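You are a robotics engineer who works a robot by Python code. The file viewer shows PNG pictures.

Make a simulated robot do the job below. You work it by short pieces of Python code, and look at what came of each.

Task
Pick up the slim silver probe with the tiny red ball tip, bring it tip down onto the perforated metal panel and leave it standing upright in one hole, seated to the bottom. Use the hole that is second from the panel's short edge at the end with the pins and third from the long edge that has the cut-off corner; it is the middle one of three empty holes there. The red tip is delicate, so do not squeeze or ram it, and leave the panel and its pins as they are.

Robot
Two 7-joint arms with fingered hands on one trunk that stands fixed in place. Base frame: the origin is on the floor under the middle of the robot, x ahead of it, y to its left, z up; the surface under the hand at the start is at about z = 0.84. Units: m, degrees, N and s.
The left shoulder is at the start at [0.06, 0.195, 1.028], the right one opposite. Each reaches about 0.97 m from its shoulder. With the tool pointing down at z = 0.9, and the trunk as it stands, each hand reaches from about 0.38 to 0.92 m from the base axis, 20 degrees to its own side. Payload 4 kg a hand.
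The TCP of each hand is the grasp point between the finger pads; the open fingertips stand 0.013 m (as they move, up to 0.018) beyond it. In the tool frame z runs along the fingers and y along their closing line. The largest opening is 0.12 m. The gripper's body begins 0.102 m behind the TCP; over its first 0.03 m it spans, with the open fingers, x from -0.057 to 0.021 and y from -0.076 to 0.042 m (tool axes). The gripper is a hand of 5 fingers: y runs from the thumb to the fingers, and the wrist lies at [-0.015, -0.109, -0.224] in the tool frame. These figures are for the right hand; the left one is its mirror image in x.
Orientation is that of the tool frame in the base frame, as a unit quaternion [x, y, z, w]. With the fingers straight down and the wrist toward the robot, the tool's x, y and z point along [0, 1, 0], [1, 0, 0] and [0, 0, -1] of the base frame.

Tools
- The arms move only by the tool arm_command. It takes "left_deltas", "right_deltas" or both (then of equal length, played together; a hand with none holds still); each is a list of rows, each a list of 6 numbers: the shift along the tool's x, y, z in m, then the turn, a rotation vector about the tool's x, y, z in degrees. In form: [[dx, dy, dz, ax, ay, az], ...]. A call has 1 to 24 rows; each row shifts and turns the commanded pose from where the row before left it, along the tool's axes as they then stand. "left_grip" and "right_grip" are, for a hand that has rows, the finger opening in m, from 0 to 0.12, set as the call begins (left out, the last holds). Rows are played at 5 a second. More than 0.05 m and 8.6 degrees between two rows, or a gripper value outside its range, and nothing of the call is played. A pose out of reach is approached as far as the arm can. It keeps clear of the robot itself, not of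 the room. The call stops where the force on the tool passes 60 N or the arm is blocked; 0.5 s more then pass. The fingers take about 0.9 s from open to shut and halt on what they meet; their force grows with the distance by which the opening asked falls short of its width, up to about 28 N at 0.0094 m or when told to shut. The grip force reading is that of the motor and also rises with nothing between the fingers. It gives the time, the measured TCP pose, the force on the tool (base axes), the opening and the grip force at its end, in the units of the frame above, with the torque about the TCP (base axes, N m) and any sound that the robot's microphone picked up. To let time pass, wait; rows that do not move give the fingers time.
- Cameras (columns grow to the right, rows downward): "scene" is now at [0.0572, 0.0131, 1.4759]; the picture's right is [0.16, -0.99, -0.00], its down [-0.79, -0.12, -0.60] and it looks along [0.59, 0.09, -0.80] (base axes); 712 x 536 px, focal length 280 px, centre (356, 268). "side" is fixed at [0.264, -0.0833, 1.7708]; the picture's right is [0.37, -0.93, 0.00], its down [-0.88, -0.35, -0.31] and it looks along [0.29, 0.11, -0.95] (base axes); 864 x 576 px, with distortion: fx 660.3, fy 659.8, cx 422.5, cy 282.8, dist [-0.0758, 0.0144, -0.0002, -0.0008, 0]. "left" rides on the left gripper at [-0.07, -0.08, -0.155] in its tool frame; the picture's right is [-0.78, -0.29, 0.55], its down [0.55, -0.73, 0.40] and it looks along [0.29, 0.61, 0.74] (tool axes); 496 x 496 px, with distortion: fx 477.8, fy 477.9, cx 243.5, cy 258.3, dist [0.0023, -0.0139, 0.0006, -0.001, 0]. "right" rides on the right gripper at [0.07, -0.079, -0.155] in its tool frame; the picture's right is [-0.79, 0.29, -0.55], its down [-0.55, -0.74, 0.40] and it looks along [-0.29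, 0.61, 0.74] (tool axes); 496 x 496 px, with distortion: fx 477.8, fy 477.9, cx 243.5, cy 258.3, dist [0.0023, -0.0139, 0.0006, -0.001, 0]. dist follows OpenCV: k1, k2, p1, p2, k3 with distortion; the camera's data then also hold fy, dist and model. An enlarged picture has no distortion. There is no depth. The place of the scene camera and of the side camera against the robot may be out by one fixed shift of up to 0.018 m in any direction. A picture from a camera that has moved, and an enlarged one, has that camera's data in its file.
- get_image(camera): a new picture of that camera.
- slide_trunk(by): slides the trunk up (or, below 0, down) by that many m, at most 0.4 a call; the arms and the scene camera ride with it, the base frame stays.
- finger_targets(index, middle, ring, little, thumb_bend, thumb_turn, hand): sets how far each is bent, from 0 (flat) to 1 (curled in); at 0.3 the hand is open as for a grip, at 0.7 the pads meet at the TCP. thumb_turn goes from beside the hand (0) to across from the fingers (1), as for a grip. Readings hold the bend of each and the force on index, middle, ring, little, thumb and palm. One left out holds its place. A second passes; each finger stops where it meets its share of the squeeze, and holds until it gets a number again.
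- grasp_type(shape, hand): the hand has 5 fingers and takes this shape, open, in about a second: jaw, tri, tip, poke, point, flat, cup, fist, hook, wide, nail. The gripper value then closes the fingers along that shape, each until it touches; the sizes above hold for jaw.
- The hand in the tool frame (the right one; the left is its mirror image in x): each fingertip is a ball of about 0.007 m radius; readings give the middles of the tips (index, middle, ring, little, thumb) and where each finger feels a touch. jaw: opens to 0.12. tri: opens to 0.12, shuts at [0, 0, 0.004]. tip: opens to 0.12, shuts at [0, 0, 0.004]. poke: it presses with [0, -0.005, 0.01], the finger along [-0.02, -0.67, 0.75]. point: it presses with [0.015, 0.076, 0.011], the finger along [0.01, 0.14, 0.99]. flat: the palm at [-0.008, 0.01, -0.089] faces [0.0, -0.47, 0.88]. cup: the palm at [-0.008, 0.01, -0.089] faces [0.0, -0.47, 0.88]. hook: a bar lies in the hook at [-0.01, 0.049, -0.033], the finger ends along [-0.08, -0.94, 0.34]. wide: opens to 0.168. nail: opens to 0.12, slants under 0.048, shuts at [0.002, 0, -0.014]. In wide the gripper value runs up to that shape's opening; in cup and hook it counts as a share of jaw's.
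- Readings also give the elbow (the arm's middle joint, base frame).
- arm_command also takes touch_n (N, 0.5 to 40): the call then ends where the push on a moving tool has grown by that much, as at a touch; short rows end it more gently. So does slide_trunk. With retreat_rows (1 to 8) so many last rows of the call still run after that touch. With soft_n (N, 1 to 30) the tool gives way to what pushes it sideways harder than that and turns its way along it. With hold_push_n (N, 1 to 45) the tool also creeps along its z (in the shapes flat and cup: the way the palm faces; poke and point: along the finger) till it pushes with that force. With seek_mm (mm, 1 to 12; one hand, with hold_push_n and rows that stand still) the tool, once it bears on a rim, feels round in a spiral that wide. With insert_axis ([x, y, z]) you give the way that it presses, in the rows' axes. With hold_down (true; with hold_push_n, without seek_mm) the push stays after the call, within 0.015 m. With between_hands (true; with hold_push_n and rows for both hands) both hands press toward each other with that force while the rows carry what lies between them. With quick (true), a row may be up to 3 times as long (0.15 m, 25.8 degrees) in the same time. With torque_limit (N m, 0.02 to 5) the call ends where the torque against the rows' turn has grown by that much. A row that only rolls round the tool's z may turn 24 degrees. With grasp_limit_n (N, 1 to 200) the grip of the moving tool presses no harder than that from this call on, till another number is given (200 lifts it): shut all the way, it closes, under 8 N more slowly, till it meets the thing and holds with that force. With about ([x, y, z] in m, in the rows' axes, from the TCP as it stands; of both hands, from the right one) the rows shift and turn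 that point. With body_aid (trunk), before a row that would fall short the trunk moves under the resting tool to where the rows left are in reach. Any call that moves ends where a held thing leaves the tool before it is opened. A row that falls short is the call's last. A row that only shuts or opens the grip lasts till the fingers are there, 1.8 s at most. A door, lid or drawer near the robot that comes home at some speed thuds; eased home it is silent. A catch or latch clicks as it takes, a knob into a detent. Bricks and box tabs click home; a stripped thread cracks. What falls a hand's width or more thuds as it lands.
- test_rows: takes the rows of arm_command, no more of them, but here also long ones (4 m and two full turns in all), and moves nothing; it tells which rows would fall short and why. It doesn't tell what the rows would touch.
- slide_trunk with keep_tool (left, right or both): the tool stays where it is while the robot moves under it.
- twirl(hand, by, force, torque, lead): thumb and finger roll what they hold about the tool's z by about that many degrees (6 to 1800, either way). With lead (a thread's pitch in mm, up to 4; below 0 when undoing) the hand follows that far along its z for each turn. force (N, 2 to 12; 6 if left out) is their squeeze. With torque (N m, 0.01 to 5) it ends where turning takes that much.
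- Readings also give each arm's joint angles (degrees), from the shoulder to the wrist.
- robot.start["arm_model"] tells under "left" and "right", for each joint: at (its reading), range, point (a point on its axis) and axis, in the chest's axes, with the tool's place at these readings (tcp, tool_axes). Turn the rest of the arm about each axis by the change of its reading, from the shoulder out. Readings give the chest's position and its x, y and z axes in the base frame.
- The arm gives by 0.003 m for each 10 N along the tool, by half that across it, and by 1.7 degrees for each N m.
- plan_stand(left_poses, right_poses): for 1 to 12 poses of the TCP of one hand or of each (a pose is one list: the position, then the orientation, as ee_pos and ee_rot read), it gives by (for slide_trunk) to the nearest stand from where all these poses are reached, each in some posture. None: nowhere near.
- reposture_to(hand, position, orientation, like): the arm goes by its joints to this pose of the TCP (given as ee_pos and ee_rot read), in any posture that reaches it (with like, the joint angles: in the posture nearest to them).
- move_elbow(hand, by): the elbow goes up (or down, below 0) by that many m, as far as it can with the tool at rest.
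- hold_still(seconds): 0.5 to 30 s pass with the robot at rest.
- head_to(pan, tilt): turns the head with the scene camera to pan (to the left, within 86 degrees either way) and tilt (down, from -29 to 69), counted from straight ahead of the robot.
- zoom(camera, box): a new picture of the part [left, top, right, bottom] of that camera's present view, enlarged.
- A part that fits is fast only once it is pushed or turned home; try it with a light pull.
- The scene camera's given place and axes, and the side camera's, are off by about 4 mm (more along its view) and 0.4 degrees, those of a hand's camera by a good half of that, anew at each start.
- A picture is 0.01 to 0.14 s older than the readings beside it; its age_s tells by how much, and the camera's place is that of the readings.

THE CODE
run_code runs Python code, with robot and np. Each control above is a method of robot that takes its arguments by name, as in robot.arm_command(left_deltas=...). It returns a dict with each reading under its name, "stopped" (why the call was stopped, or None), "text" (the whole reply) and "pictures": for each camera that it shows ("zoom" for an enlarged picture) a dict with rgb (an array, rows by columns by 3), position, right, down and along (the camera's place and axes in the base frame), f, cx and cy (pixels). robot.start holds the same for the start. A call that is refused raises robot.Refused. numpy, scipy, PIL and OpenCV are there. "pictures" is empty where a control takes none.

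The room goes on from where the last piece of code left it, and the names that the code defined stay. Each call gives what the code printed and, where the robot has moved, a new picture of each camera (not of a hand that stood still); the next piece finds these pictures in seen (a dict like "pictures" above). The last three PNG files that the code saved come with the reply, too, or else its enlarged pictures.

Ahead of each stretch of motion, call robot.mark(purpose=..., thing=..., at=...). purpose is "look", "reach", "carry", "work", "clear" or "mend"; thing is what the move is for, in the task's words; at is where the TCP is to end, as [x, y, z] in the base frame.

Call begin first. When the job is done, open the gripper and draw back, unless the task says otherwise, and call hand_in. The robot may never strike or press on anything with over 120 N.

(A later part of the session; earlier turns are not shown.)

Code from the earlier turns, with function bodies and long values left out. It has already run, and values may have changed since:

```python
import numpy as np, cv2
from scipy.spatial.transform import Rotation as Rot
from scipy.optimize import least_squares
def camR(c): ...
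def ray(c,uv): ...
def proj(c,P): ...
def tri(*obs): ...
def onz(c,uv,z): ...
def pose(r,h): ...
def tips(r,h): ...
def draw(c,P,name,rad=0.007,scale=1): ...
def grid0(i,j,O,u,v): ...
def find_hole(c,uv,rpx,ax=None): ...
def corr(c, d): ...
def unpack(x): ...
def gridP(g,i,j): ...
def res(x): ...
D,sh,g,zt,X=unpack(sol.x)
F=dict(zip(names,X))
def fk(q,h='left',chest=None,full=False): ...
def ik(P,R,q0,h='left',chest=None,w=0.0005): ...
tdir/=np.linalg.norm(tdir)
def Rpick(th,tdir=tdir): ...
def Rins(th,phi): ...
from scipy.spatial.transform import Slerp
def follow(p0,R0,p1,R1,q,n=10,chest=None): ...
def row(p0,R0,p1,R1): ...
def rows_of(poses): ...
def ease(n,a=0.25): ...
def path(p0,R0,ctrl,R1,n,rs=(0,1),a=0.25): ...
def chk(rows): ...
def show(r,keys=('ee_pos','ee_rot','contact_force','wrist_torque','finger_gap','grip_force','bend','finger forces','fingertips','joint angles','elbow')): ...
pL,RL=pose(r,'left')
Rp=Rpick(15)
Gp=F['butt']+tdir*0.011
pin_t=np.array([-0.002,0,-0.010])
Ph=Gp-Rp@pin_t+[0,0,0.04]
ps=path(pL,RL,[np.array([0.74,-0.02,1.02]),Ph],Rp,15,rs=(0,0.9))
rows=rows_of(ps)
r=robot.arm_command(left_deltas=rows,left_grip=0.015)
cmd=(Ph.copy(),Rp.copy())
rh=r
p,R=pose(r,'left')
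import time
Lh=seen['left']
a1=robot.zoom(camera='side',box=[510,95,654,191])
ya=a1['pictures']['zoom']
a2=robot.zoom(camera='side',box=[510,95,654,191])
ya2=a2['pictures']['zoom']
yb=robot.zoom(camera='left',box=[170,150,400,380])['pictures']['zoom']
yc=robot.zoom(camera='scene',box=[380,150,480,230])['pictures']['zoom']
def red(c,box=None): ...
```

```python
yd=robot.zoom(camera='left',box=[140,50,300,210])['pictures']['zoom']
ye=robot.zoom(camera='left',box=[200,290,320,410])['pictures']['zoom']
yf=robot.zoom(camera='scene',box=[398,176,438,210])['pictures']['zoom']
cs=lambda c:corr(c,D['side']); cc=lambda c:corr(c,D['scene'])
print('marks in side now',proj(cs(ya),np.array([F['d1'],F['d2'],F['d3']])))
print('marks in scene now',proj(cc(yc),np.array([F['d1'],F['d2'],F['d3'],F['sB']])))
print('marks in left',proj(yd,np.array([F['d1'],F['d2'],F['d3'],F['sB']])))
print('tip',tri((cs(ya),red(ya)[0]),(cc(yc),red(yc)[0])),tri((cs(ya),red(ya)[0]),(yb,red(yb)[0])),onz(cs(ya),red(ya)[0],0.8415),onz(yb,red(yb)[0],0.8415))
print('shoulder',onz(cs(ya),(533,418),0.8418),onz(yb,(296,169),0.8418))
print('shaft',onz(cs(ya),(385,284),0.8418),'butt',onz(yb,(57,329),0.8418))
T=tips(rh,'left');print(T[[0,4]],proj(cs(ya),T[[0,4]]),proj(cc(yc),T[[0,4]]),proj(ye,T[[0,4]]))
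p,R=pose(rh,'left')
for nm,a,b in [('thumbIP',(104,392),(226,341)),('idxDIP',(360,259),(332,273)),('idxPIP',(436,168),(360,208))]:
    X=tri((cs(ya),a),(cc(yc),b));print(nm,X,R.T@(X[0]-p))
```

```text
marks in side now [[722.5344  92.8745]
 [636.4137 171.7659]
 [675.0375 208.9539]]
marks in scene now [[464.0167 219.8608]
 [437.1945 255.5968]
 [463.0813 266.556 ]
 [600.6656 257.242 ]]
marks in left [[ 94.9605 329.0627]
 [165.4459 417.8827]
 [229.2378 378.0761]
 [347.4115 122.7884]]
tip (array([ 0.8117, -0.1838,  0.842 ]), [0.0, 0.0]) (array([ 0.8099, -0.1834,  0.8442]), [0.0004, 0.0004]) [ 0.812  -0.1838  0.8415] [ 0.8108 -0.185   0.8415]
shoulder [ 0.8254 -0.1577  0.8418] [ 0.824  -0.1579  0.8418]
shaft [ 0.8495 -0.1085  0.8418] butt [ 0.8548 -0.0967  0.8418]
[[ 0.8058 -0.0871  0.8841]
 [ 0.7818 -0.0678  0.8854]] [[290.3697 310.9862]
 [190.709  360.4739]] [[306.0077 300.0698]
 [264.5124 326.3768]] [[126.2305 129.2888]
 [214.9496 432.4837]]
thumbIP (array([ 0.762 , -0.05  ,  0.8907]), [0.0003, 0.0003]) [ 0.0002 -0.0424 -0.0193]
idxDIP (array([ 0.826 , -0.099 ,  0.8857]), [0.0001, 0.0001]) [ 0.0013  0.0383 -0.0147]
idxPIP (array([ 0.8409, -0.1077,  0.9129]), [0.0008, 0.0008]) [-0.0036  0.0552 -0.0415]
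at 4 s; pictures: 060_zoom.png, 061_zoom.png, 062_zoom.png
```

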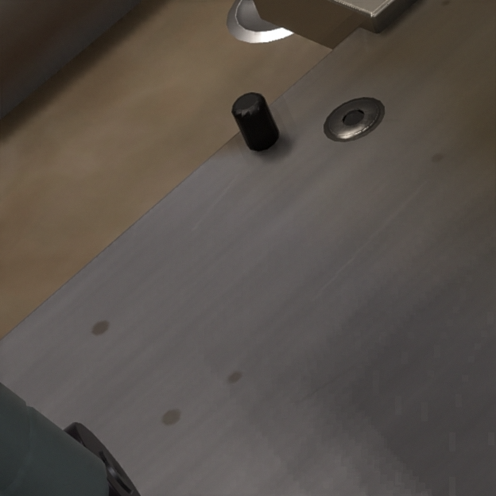

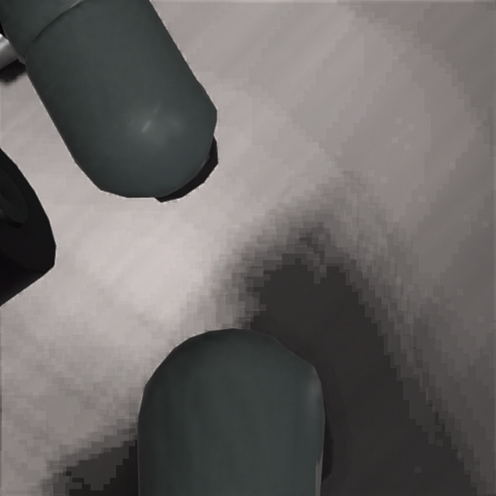

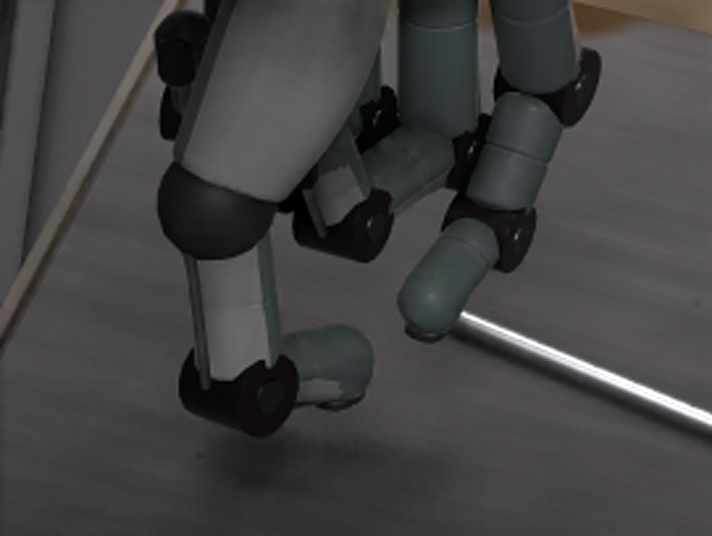

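```python
# left camera mount correction from table marks + fingertips
lobs=[(yd,F['d1'],(100,327.5)),(yd,F['d2'],(171,416.5)),(yd,F['d3'],(234.5,377)),(yd,F['sB'],(354,119.5))]
tipN=onz(cs(ya),red(ya)[0],0.8412); shN=onz(cs(ya),(533,418),0.8418)
lobs+=[(yb,tipN,red(yb)[0]),(yb,shN,(296,169))]
def f(d):
    r=[(proj(corr(c,d),P)[0]-uv)/1.5 for c,P,uv in lobs]
    r+=[(proj(corr(ye,d),T[0])[0]-(141,122))/8,(proj(corr(ye,d),T[4])[0]-(231,420))/8]
    return np.r_[np.ravel(r),d[:3]/np.array([.0015,.0015,.003]),d[3:]/np.radians(.25)]
s=least_squares(f,np.zeros(6),x_scale=0.001);D['left']=s.x;print(s.x[:3],np.degrees(s.x[3:]),s.fun.round(1))
cl=lambda c:corr(c,D['left'])
tipN=onz(cl(yb),red(yb)[0],0.8415);buttN=onz(cl(yb),(57,329),0.8418);print(tipN,buttN,np.linalg.norm(tipN-buttN))
td=tipN-buttN;td[2]=0;td/=np.linalg.norm(td);print(td)
qn=np.array(rh['left_joint angles']);ch=np.array(rh['chest position'])
print('fk check',fk(qn,chest=ch)[0]-p)
sho=fk(qn,chest=ch,full=True)[2][1]
for e in (2,10,15,19,25,30,37): 
    q=qn.copy();q[3]=e;print(e,np.linalg.norm(fk(q,chest=ch,full=True)[2][5]-sho).round(4),end='; ')
print()
def Rpk(th,ps,td):
    R=Rpick(th,td); return Rot.from_rotvec(td*np.radians(ps)).as_matrix()@R
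print(Rpk(0,10,td)[:,2])
Gp=buttN+td*0.011
for th in (0,10,15,20):
    for ps_ in (0,4,6,8,10,12):
        R=Rpk(th,ps_,td);P=Gp-R@pin_t
        w=P+R@np.array([0.015,-0.109,-0.224])
        t=robot.test_rows(left_deltas=rows_of([cmd,(P+[0,0,.025],R),(P,R)]))['text'].split('left fingertips')[0]
        print(th,ps_,np.linalg.norm(w-sho).round(4),t[:170].strip())
```

```text
[-0.001   0.0005  0.001 ] [-0.0559  0.0631 -0.0344] [ 0.2 -0.1  0.2 -0.2  0.5 -0.5 -0.5  0.7 -0.6  0.9  0.1 -1.6 -0.3  0.7 -0.2  1.5 -0.7  0.3  0.3 -0.2  0.3 -0.1]
[ 0.812  -0.1841  0.8415] [ 0.8559 -0.096   0.8418] 0.09838684582890148
[-0.4465 -0.8948  0.    ]
fk check [-0.001  -0.0005  0.001 ]
2 0.7107; 10 0.7154; 15 0.7166; 19 0.7166; 25 0.715; 30 0.7121; 37 0.7059; 
[ 0.1554 -0.0775 -0.9848]
0 0 0.7393 left hand would fall short: row 1, 2 (row 1: the arm is stretched; short by 0.032 m and 9.0 degrees; no clear posture reaches the last pose from here; it does with the to
0 4 0.7245 left hand would fall short: row 1 (row 1: the arm is stretched; short by 0.009 m and 2.0 degrees; no clear posture reaches the last pose from here; it does with the tool
0 6 0.7173 every row is in reach
0 8 0.7104 every row is in reach
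0 10 0.7036 every row is in reach
0 12 0.6971 every row is in reach
10 0 0.745 left hand would fall short: row 1, 2 (row 1: the arm is stretched; short by 0.041 m and 7.0 degrees; no clear posture reaches the last pose from here; it does with the to
10 4 0.7308 left hand would fall short: row 1, 2 (row 1: the arm is stretched; short by 0.028 m and 5.0 degrees; no clear posture reaches the last pose from here; it does with the to
10 6 0.724 left hand would fall short: row 1, 2 (row 1: the arm is stretched; short by 0.007 m and 1.0 degrees; no clear posture reaches the last pose from here; it does with the to
10 8 0.7174 every row is in reach
10 10 0.7109 every row is in reach
10 12 0.7047 every row is in reach
15 0 0.7484 left hand would fall short: row 1, 2 (row 1: the arm is stretched; short by 0.043 m and 7.0 degrees; no clear posture reaches the last pose from here; it does with the to
15 4 0.7347 left hand would fall short: row 1, 2 (row 1: the arm is stretched; short by 0.03 m and 5.0 degrees; no clear posture reaches the last pose from here; it does with the too
15 6 0.7282 left hand would fall short: row 1, 2 (row 1: the arm is stretched; short by 0.019 m and 4.0 degrees; no clear posture reaches the last pose from here; it does with the to
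15 8 0.7218 every row is in reach
15 10 0.7156 every row is in reach
15 12 0.7096 every row is in reach
20 0 0.7521 left hand would fall short: row 1, 2 (row 1: the arm is stretched; short by 0.048 m and 9.0 degrees; no clear posture reaches the last pose from here; it does with the to
20 4 0.7391 left hand would fall short: row 1, 2 (row 1: the arm is stretched; short by 0.04 m and 7.0 degrees; no clear posture reaches the last pose from here; it does with the too
20 6 0.7328 left hand would fall short: row 1, 2 (row 1: the arm is stretched; short by 0.029 m and 6.0 degrees; no clear posture reaches the last pose from here; it does with the to
20 8 0.7267 left hand would fall short: row 1, 2 (row 1: the arm is stretched; short by 0.017 m and 3.0 degrees; no clear posture reaches the last pose from here; it does with the to
20 10 0.7208 every row is in reach
20 12 0.7151 every row is in reach
at 4 s; pictures: scene, side
```

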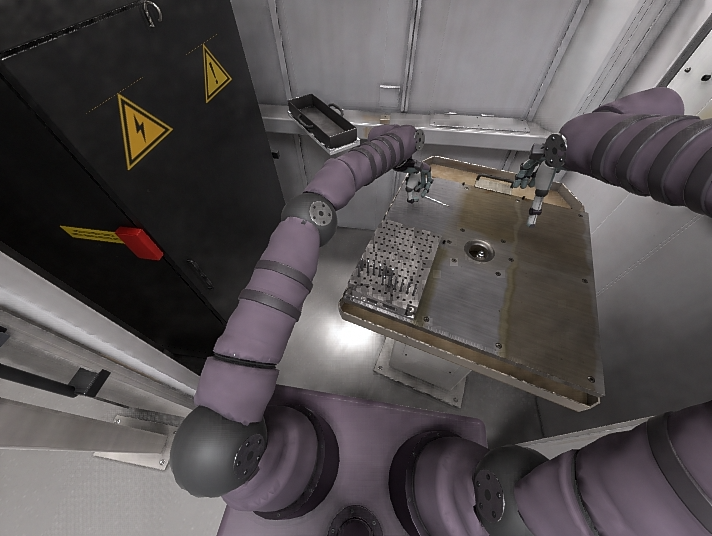

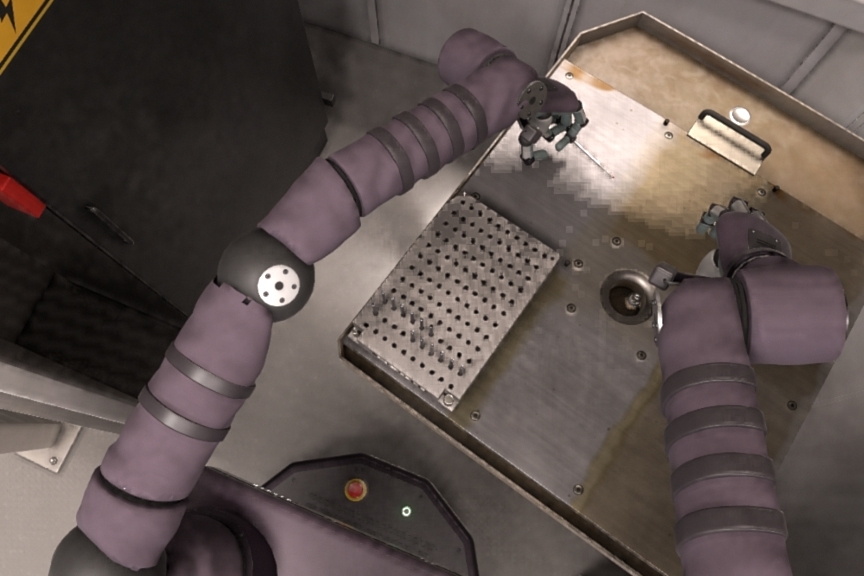

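```python
Rp=Rpk(0,8,td)
pin_t=np.array([-0.0015,0,-0.008])
Gp=buttN+td*0.0105; Gp[2]=0.8416
Pg=Gp-Rp@pin_t
Ph=Pg+[0,0,0.011]
ps=path(cmd[0],cmd[1],[Ph+[-0.002,0.001,0.026],Ph],Rp,7,rs=(0,0.85),a=0.3)
print([round(float(np.linalg.norm(p_+R_@np.array([0.015,-0.109,-0.224])-sho)),4) for p_,R_ in ps])
lowpts=np.array([[0,0.012,-0.004],[0,-0.013,-0.005],[0,0.038,-0.007],[0,-0.042,-0.011]])
print([round(float((p_+lowpts@R_.T)[:,2].min()),4) for p_,R_ in ps])
rows=rows_of(ps);print(chk(rows),Pg)
t=robot.test_rows(left_deltas=rows)['text'];print(t)
assert t.startswith('every')
robot.mark(purpose='reach',thing='probe',at=[float(v) for v in Pg])
r=robot.arm_command(left_deltas=rows)
cmd=(Ph.copy(),Rp.copy())
show(r); rh2=r
p,R=pose(r,'left');print(p-Ph,np.degrees(Rot.from_matrix(R@Rp.T).as_rotvec()))
xa=robot.zoom(camera='left',box=[170,190,470,490])['pictures']['zoom']
xb=robot.zoom(camera='scene',box=[405,175,455,215])['pictures']['zoom']
xc=robot.zoom(camera='side',box=[510,95,654,191])['pictures']['zoom']
```

```text
[0.7067, 0.7064, 0.706, 0.7061, 0.7068, 0.7072, 0.7096, 0.7104]
[0.8755, 0.8755, 0.8752, 0.8733, 0.8693, 0.8619, 0.8524, 0.8478]
(7, np.float64(0.0147), np.float64(4.64)) [ 0.8529 -0.1046  0.8337]
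every row is in reach
left fingertips at the last pose, as now bent (base frame): [[0.863, -0.111, 0.86], [0.841, -0.09, 0.899], [0.845, -0.074, 0.909], [0.85, -0.062, 0.916], [0.836, -0.097, 0.856]]
t 7.2 stopped None chest [0.0025, -0.0008, 1.028]
  ee_pos [0.8512, -0.1046, 0.8447]
  ee_rot [0.849, 0.524, 0.037, 0.059]
  contact_force [0.0, 0.1, 0.5]
  wrist_torque [-0.01, 0.0, 0.0]
  finger_gap 0.016
  grip_force 0.1
  bend [0.72, 0.93, 0.95, 0.96, 0.53, 1.0]
  finger forces [0.0, 0.0, 0.1, 0.0, 0.0, 0.0]
  fingertips [[-0.0009, 0.015, -0.0123], [0.0081, -0.0071, -0.0564], [0.0239, -0.0094, -0.0659], [0.0368, -0.0111, -0.0731], [-0.0005, -0.0158, -0.0137]]
  joint angles [-19.6, 77.9, 9.3, 37.7, -36.8, 30.0, 11.1]
  elbow [0.3915, 0.0918, 1.1046]
["left joints allow a turn about the tool's z of: [10.0, -40.0]"]
[-0.0017 -0.      0.    ] [ 0.0573 -0.0127 -0.1109]
at 7 s; pictures: scene, left, side, 090_zoom.png, 091_zoom.png, 092_zoom.png
```

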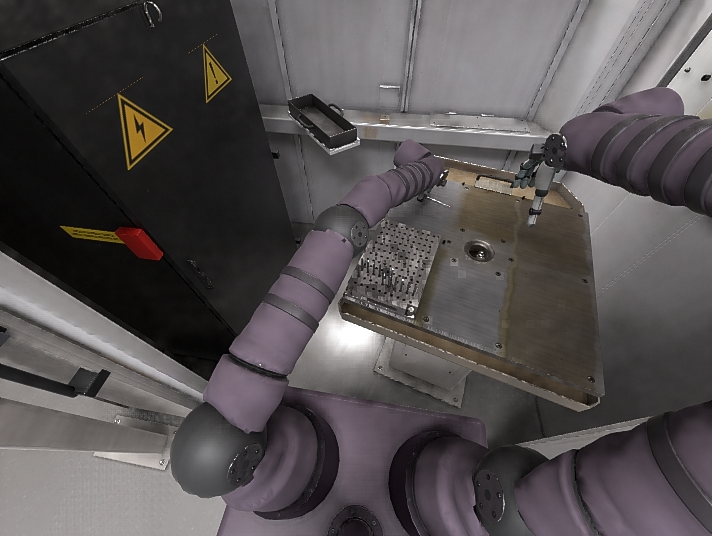

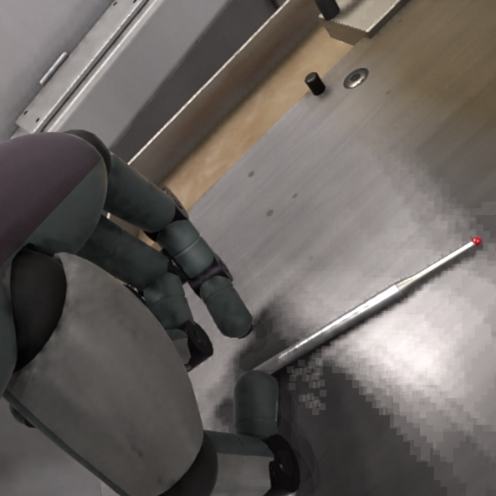

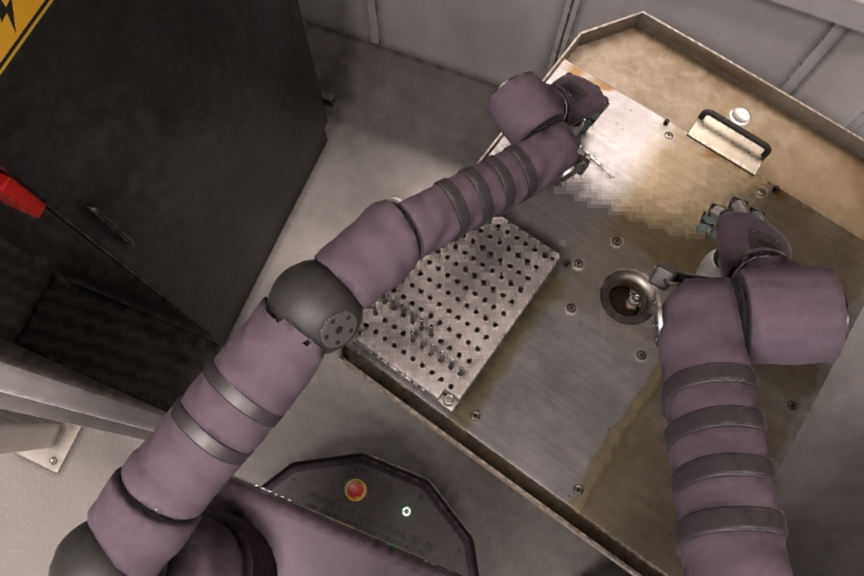

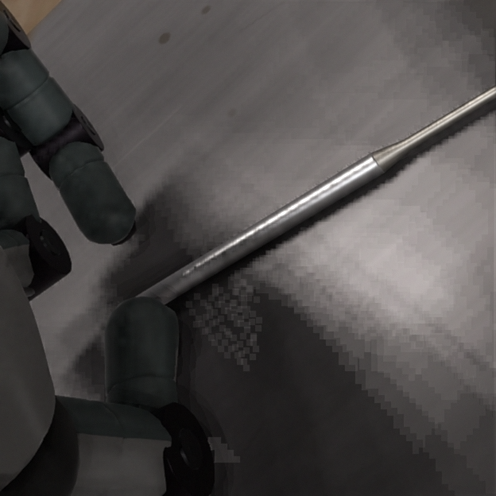

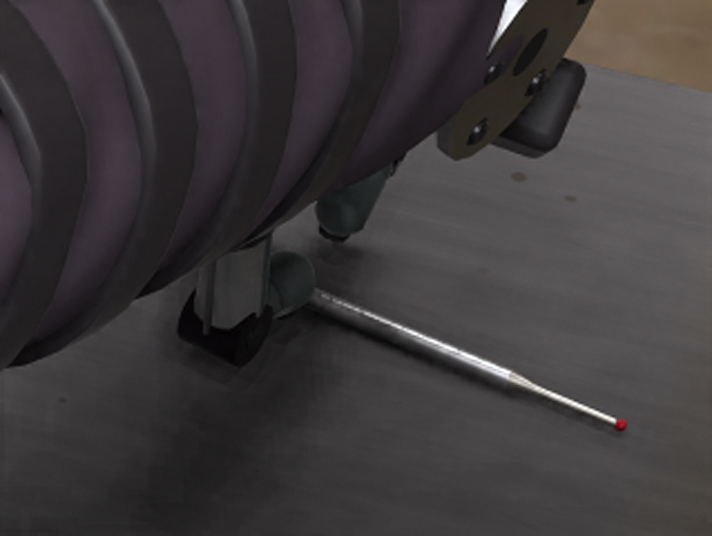

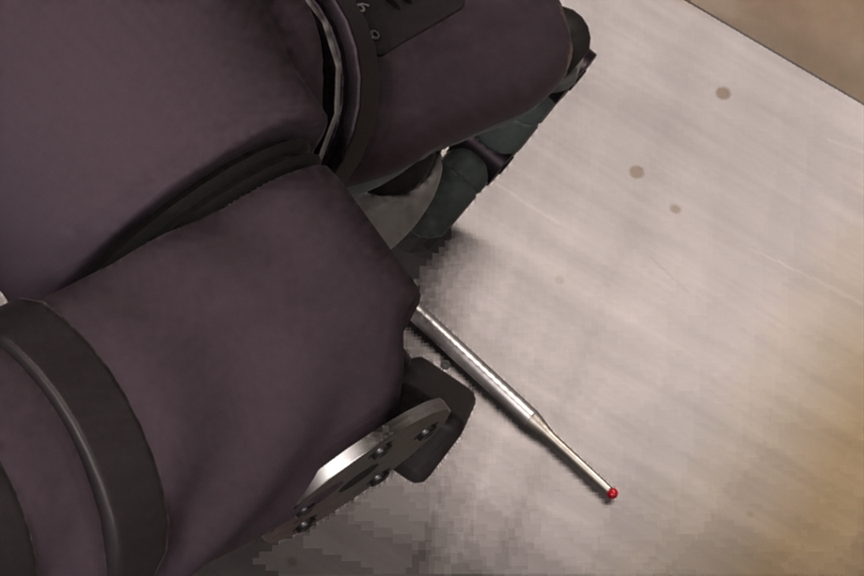

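```python
L2=seen['left']
xd=robot.zoom(camera='left',box=[376,200,496,320])['pictures']['zoom']
t2=red(xd)[0];print(t2,proj(cl(xd),tipN),tri((cl(xd),t2),(cl(yb),red(yb)[0])),tri((cl(xd),t2),(cs(ya),red(ya)[0])))
print(proj(cl(xa),np.array([buttN,Gp,shN,F['d2'],F['d3']])))
print('sh',onz(cl(xa),(376,163),0.8416),'shaft',onz(cl(xa),(170,289),0.8416))
for X in (onz(cl(xa),(376,163),0.8416),onz(cl(xa),(170,289),0.8416),buttN,tipN):
    print(R.T@(X-p), (X-p)@np.cross(td,[0,0,-1.]))
T=tips(rh2,'left');mid=T[[0,4]].mean(0);print(T[[0,4]],mid,(mid-buttN)@td,(mid-buttN)@np.cross(td,[0,0,-1.]),np.cross(td,[0,0,-1.]))
draw(cl(xa),np.array([buttN,Gp,shN]),'a.png',0.0023,2)
```

```text
[416.5969 169.281 ] [[441.3322 179.5199]] (array([ 0.8113, -0.1824,  0.8448]), [0.0009, 0.0009]) (array([ 0.8133, -0.184 ,  0.8412]), [0.001, 0.001])
[[129.9149 320.9451]
 [165.9696 299.7228]
 [385.7834 164.9644]
 [169.0163  41.4059]
 [211.1409  12.8561]]
sh [ 0.8277 -0.1572  0.8416] shaft [ 0.8522 -0.1079  0.8416]
[-0.0575  0.0021  0.0034] 0.002482174918068856
[-0.0025  0.0019  0.0034] 0.002326938722331954
[ 0.0098 -0.0001  0.0029] 0.00037562984727910115
[-0.0886  0.0001  0.0032] 0.0003756298472790994
[[ 0.8625 -0.1113  0.859 ]
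 [ 0.8353 -0.0972  0.8561]] [ 0.8489 -0.1043  0.8575] 0.01048788410586712 -0.002579171625601786 [ 0.8948 -0.4465  0.    ]
at 7 s; pictures: a.png
```

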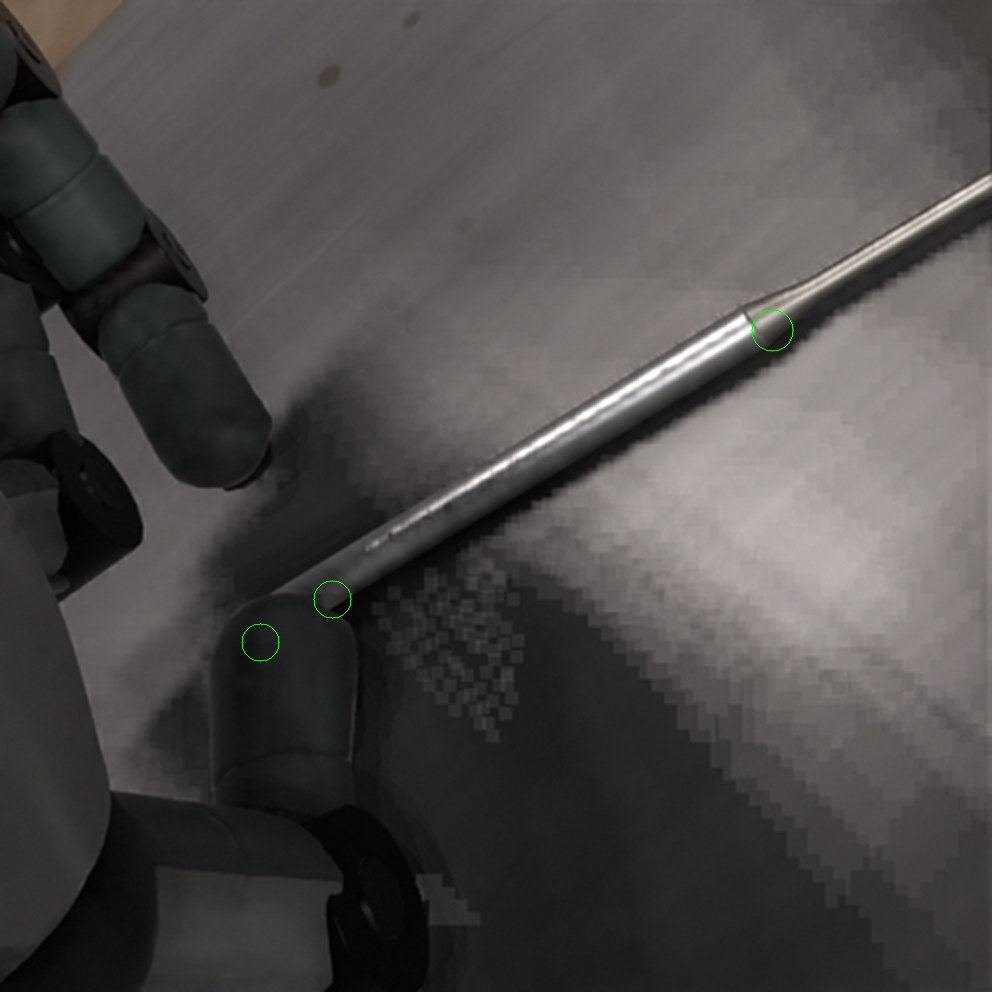

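```python
xe=robot.zoom(camera='left',box=[225,55,385,225])['pictures']['zoom']
def darkc(c,uv,w=12):
    g=cv2.GaussianBlur(c['rgb'][...,2].astype(float),(0,0),1);u,v=int(uv[0]),int(uv[1]);p=g[max(0,v-w):v+w+1,max(0,u-w):u+w+1]
    m=np.clip((np.median(p)+p.min())/2-p,0,None);yy,xx=np.mgrid[:p.shape[0],:p.shape[1]]
    return np.array([(m*xx).sum()/m.sum()+max(0,u-w),(m*yy).sum()/m.sum()+max(0,v-w)])
pp=proj(cl(xe),np.array([F['d1'],F['d2'],F['d3'],F['sB']]));print(pp)
print([darkc(xe,u,16) for u in pp])
```

```text
[[ 97.6783 352.9904]
 [153.0598 466.52  ]
 [227.4193 416.1231]
 [403.9032  73.6618]]
[array([ 90.5111, 347.394 ]), array([144.3969, 460.4201]), array([217.928 , 410.5671]), array([396.4377,  62.0583])]
at 7 s; pictures: 095_zoom.png
```

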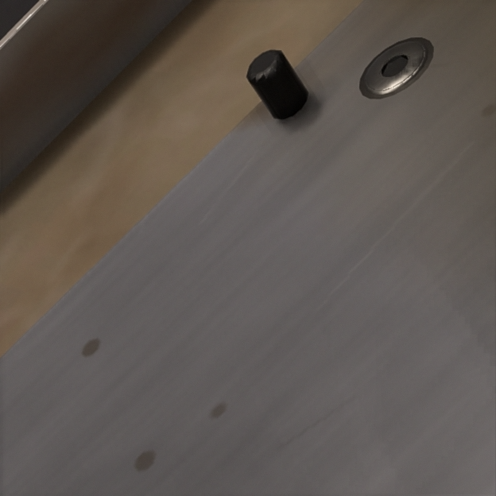

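```python
def shifted(c,d,piv):
    c2=dict(c);Rm=Rot.from_rotvec(d[3:]).as_matrix()
    c2['position']=piv+Rm@(np.array(c['position'])-piv)+d[:3]
    c2['right'],c2['down'],c2['along']=camR(c)@Rm.T;return c2
o2=[(xe,F['d1'],(90.5,347.4)),(xe,F['d2'],(144.4,460.4)),(xe,F['d3'],(217.9,410.6)),(xe,F['sB'],(396.5,67.5)),(xd,tipN,t2),(xa,onz(cl(yb),(296,169),0.8416),(376,163))]
def f(d): return np.r_[np.ravel([(proj(shifted(cl(c),d,p),P)[0]-uv)/1.5 for c,P,uv in o2]),d[:3]/0.002,d[3:]/np.radians(0.2)]
s=least_squares(f,np.zeros(6),x_scale=0.001);print(s.x[:3],np.degrees(s.x[3:]),s.fun.round(1))
ptrue=p+s.x[:3];yh=np.cross(td,[0,0,-1.])
print('true',ptrue,'want',Ph,'lat',(Ph-ptrue)@yh,'along',(Ph-ptrue)@td)
print(robot.get_image(camera='left')['pictures']['left']['position'],L2['position'],xa['position'],p+R@[-0.07,-0.08,-0.155])
print(pose(rh,'left')[1].T@(Lh['position']-pose(rh,'left')[0]),R.T@(L2['position']-p))
```

```text
[-0.0019 -0.0002 -0.0009] [ 0.0667 -0.0311  0.1939] [-0.1 -0.1 -0.2 -0.1  0.1 -0.4 -0.5  0.7  0.2 -0.1  0.3  0.2 -1.  -0.1 -0.5  0.3 -0.2  1. ]
true [ 0.8493 -0.1048  0.8438] want [ 0.8529 -0.1046  0.8447] lat 0.0031455533208271905 along -0.0017953728859547448
[ 0.7313 -0.1229  0.9875] [ 0.7313 -0.1229  0.9875] [ 0.7313 -0.1229  0.9875] [ 0.7297 -0.1221  0.987 ]
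[-0.07   -0.0805 -0.153 ] [-0.07   -0.0782 -0.1552]
at 7 s; pictures: none, as the robot has not moved
```

```python
cn=lambda c:shifted(cl(c),s.x,p)
Ti=tri((cn(xa),(104,212)),(cc(xb),(342,208)));Tt=tri((cn(xa),(142,332)),(cc(xb),(287,278)))
print(Ti,Tt,np.linalg.norm(Ti[0]-Tt[0]))
print(proj(cc(xb),np.array([tipN,F['d2'],F['d3']])),red(xb))
m=(Ti[0]+Tt[0])/2;print(m,(m-buttN)@td,(m-buttN)@yh)
draw(cc(xb),np.array([Ti[0],Tt[0],T[0],T[4]]),'a.png',0.0072,2)
draw(cn(xa),np.array([Ti[0],Tt[0]]),'b.png',0.0072,2)
```

```text
(array([ 0.8664, -0.1128,  0.8572]), [0.0, 0.0]) (array([ 0.8353, -0.0993,  0.858 ]), [0.0002, 0.0002]) 0.03393469895924928
[[620.6209 424.9031]
 [517.748  176.3415]
 [569.5156 198.2469]] (array([620.4911, 424.625 ]), array([ 13,  12, 112], dtype=int32))
[ 0.8509 -0.1061  0.8576] 0.011234457547142867 -2.126693977344901e-05
at 7 s; pictures: a.png, b.png
```

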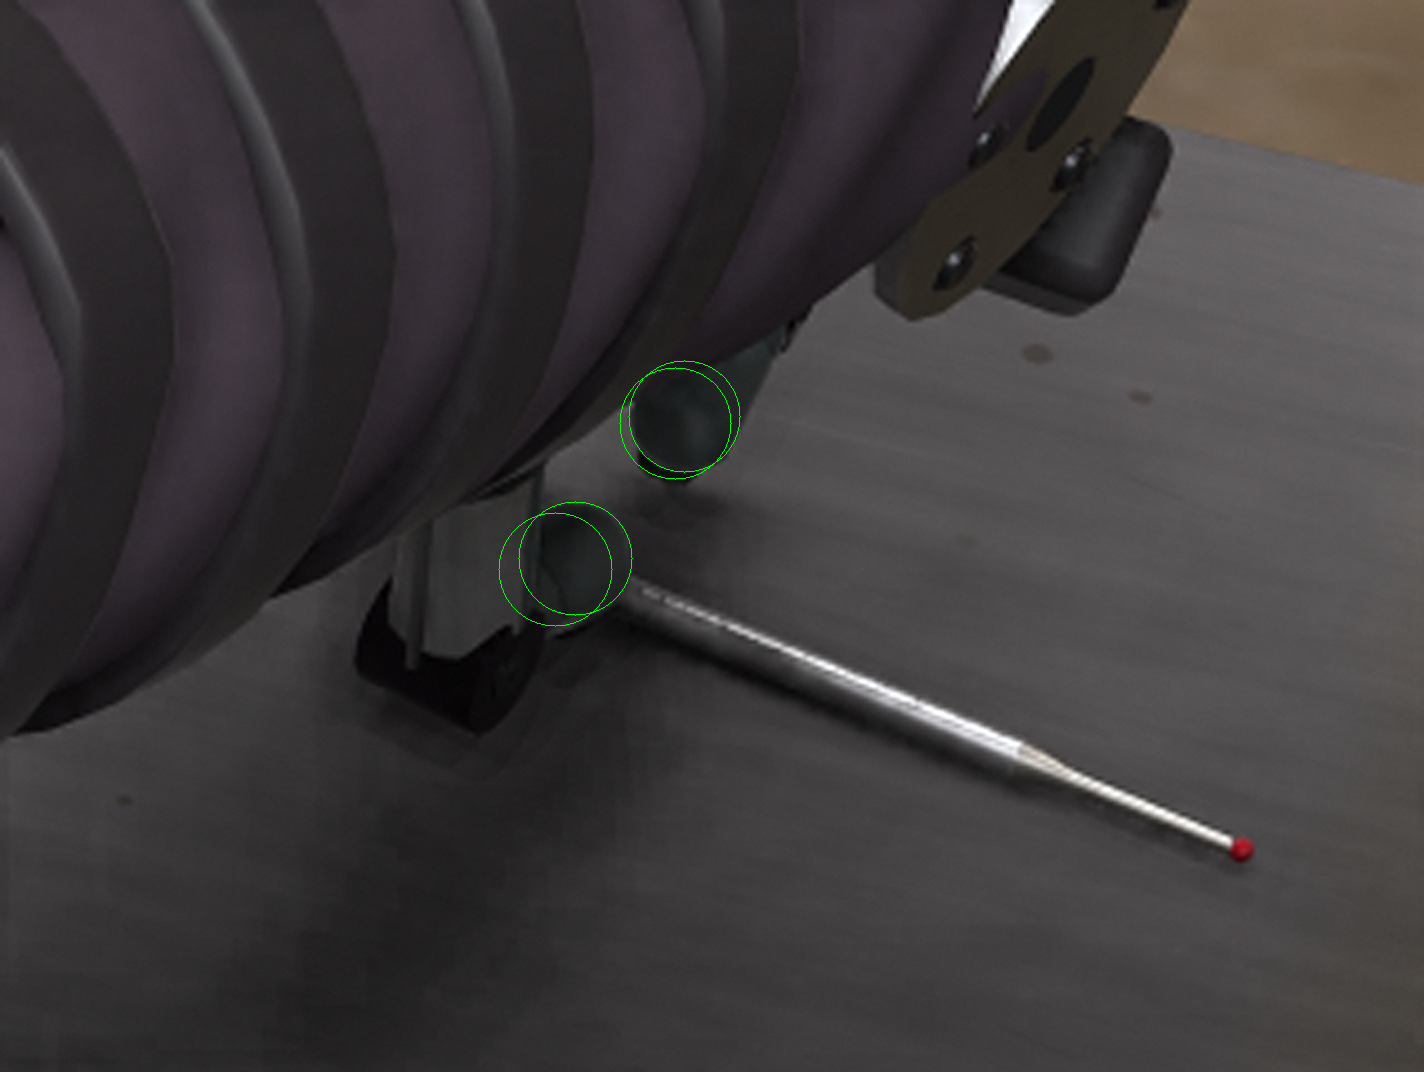

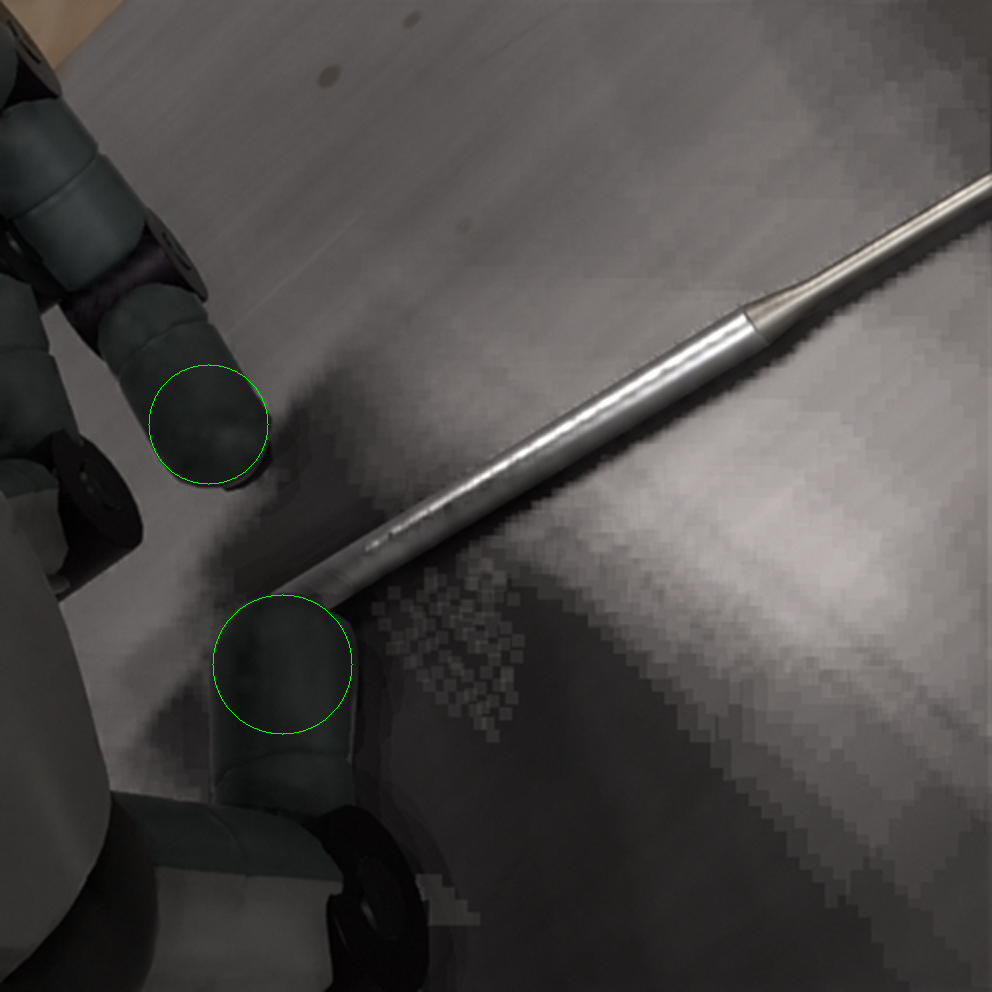

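```python
P1=cmd[0]+yh*0.001+[0,0,-0.0065]
ps=[cmd,(cmd[0]+yh*0.0007+[0,0,-0.003],Rp),(cmd[0]+yh*0.001+[0,0,-0.0055],Rp),(P1,Rp)]
rows=rows_of(ps)+[[0]*6]*5
r=robot.arm_command(left_deltas=rows,hold_push_n=3)
show(r); rd=r
xa2=robot.zoom(camera='left',box=[190,270,340,420])['pictures']['zoom']
xb2=robot.zoom(camera='scene',box=[405,175,455,215])['pictures']['zoom']
```

```text
t 9.0 stopped None chest [0.0022, -0.0007, 1.028]
  ee_pos [0.8543, -0.1041, 0.8353]
  ee_rot [0.849, 0.524, 0.038, 0.059]
  contact_force [-1.3, 0.5, 3.8]
  wrist_torque [0.05, 0.0, 0.02]
  finger_gap 0.0157
  grip_force 0.0
  bend [0.72, 0.93, 0.95, 0.96, 0.53, 1.0]
  finger forces [0.1, 0.0, 0.0, 0.0, 3.7, 0.0]
  fingertips [[-0.0009, 0.015, -0.0123], [0.0081, -0.0071, -0.0564], [0.0239, -0.0094, -0.0659], [0.0368, -0.0111, -0.0731], [-0.0018, -0.0149, -0.015]]
  joint angles [-19.3, 79.7, 10.0, 35.6, -37.2, 30.3, 10.5]
  elbow [0.3885, 0.0889, 1.0951]
["left joints allow a turn about the tool's z of: [10.0, -40.0]"]
at 9 s; pictures: scene, left, side, 098_zoom.png, 099_zoom.png
```

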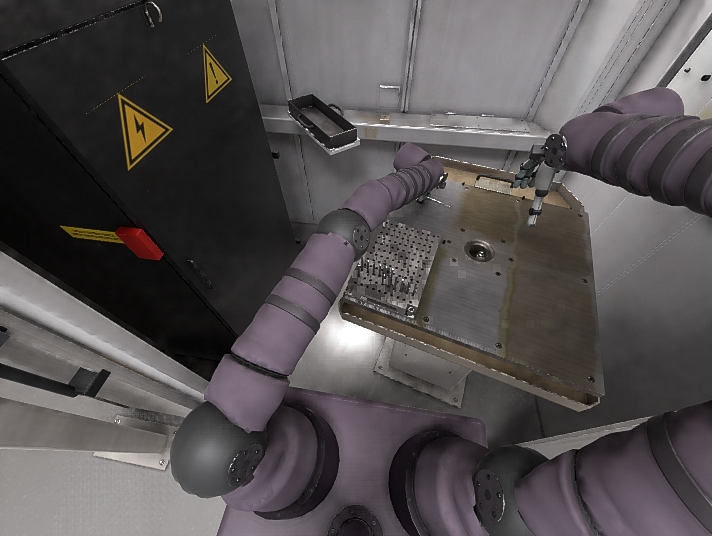

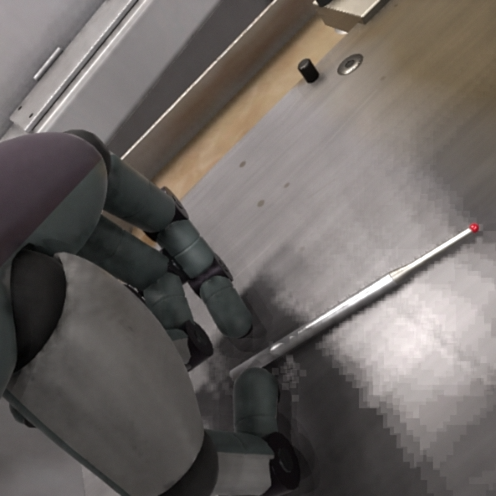

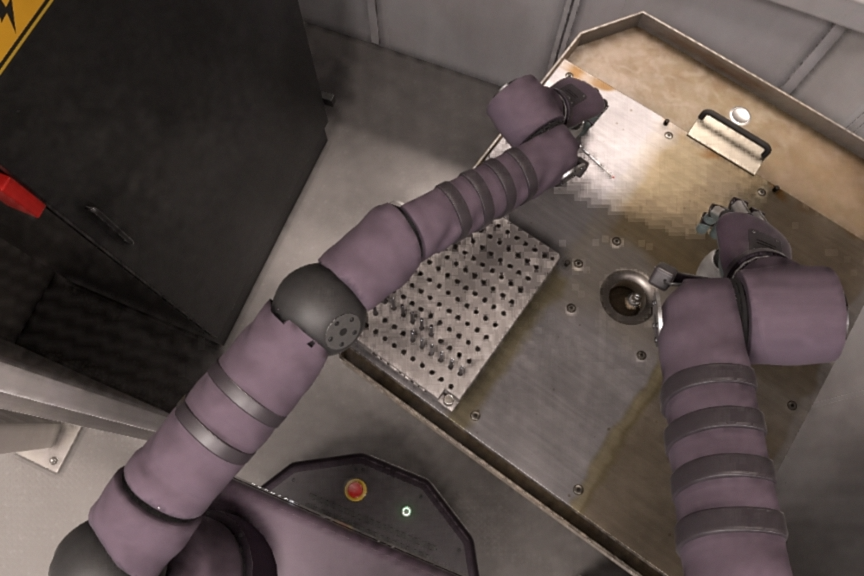

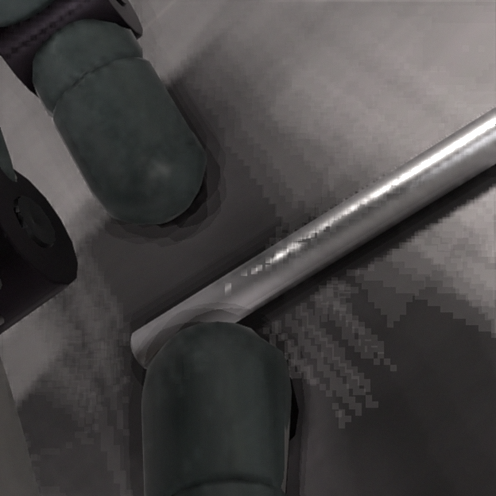

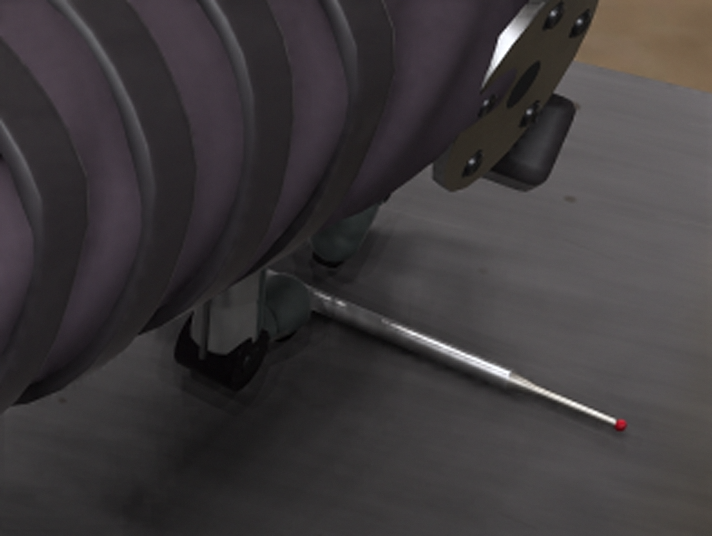

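```python
r=robot.arm_command(left_deltas=[[0]*6]*5,left_grip=0.0,grasp_limit_n=5,hold_push_n=3)
show(r); rg=r
xa3=robot.zoom(camera='left',box=[190,270,340,420])['pictures']['zoom']
xb3=robot.zoom(camera='scene',box=[405,175,455,215])['pictures']['zoom']
```

```text
t 10.8 stopped None chest [0.0023, -0.0008, 1.028]
  ee_pos [0.8538, -0.1046, 0.8348]
  ee_rot [0.849, 0.524, 0.037, 0.059]
  contact_force [-0.7, 0.2, 2.2]
  wrist_torque [0.02, 0.04, 0.03]
  finger_gap 0.0001
  grip_force 5.1
  bend [0.74, 0.99, 1.0, 1.0, 0.54, 1.0]
  finger forces [4.2, 0.0, 0.1, 0.0, 7.3, 0.0]
  fingertips [[-0.0025, 0.0049, -0.0129], [0.0082, -0.0071, -0.0657], [0.0246, -0.0086, -0.0748], [0.0369, -0.0092, -0.0809], [-0.0023, -0.009, -0.0138]]
  joint angles [-19.3, 79.5, 9.7, 36.0, -37.1, 30.0, 10.7]
  elbow [0.3903, 0.0902, 1.0958]
["left joints allow a turn about the tool's z of: [10.0, -40.0]"]
at 11 s; pictures: scene, left, side, 102_zoom.png, 103_zoom.png
```

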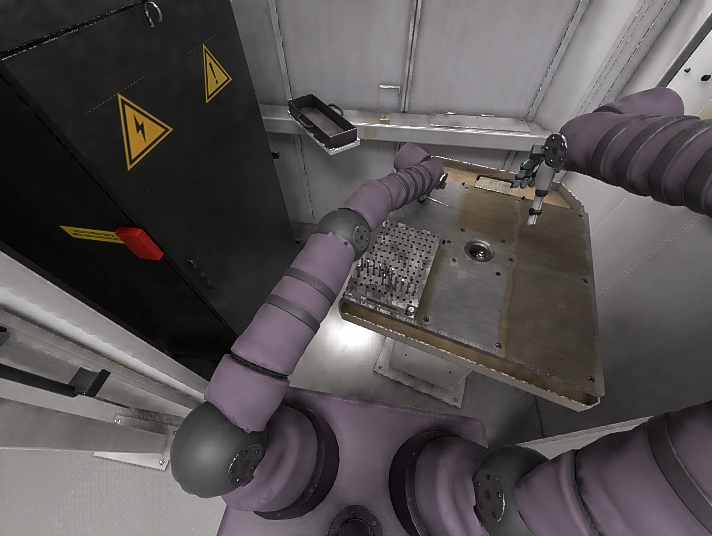

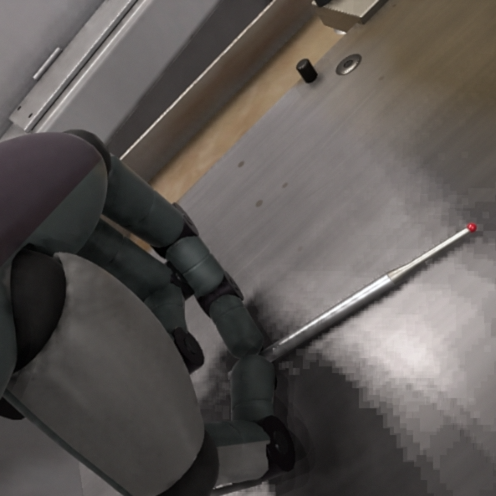

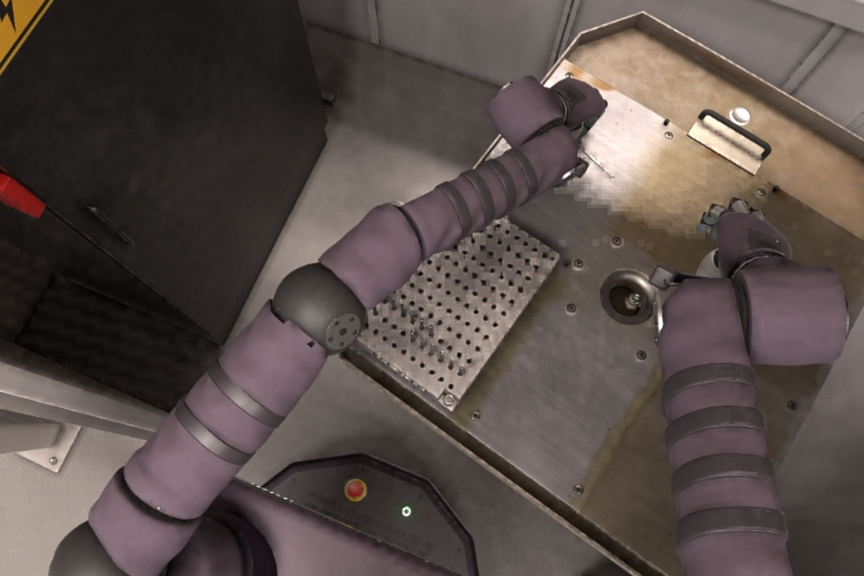

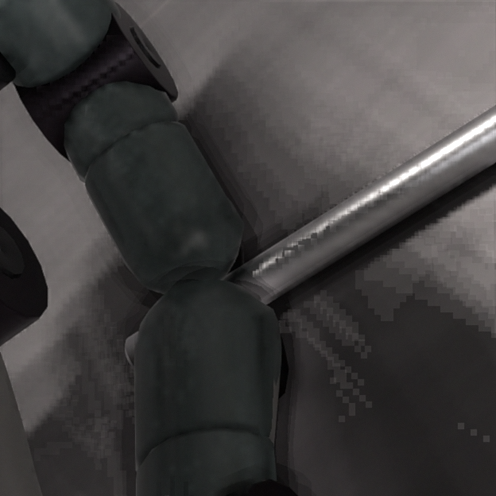

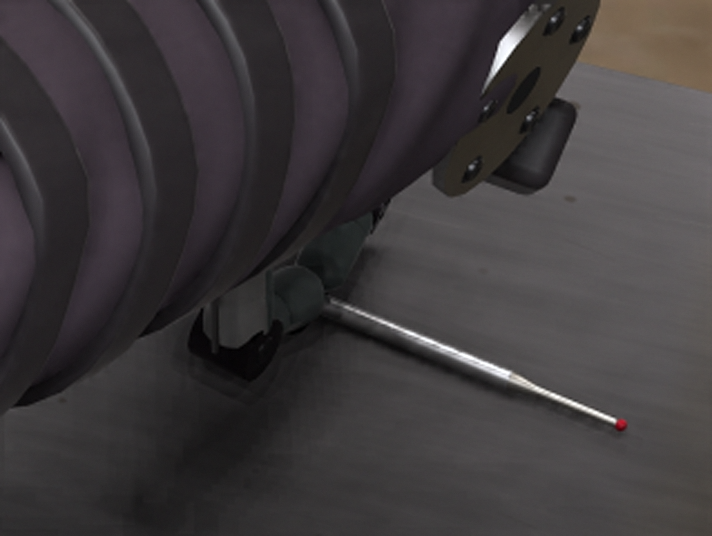

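```python
robot.mark(purpose='carry',thing='probe',at=[0.454,0.037,0.939])
up_t=Rp.T@np.array([0,0,1.])
rows=[list(up_t*d)+[0,0,0] for d in (0.004,0.007,0.008)]
r=robot.arm_command(left_deltas=rows)
show(r); rl=r
xa4=robot.zoom(camera='left',box=[200,160,496,456])['pictures']['zoom']
xb4=robot.zoom(camera='scene',box=[405,170,455,210])['pictures']['zoom']
```

```text
t 11.9 stopped None chest [0.0025, -0.0008, 1.028]
  ee_pos [0.8537, -0.1042, 0.8524]
  ee_rot [0.849, 0.524, 0.037, 0.059]
  contact_force [-0.2, 0.1, 0.7]
  wrist_torque [-0.01, 0.01, 0.01]
  finger_gap 0.0001
  grip_force 4.8
  bend [0.75, 1.0, 1.0, 1.0, 0.55, 1.0]
  finger forces [3.2, 0.1, 0.1, 0.0, 4.0, 0.0]
  fingertips [[-0.0025, 0.0049, -0.0129], [0.0083, -0.0064, -0.0676], [0.0238, -0.0066, -0.0756], [0.0376, -0.0079, -0.0824], [-0.0023, -0.009, -0.0138]]
  joint angles [-19.6, 78.4, 10.5, 35.4, -37.0, 31.9, 10.1]
  elbow [0.3909, 0.0887, 1.1028]
["left joints allow a turn about the tool's z of: [10.0, -40.0]"]
at 12 s; pictures: scene, left, side, 106_zoom.png, 107_zoom.png
```

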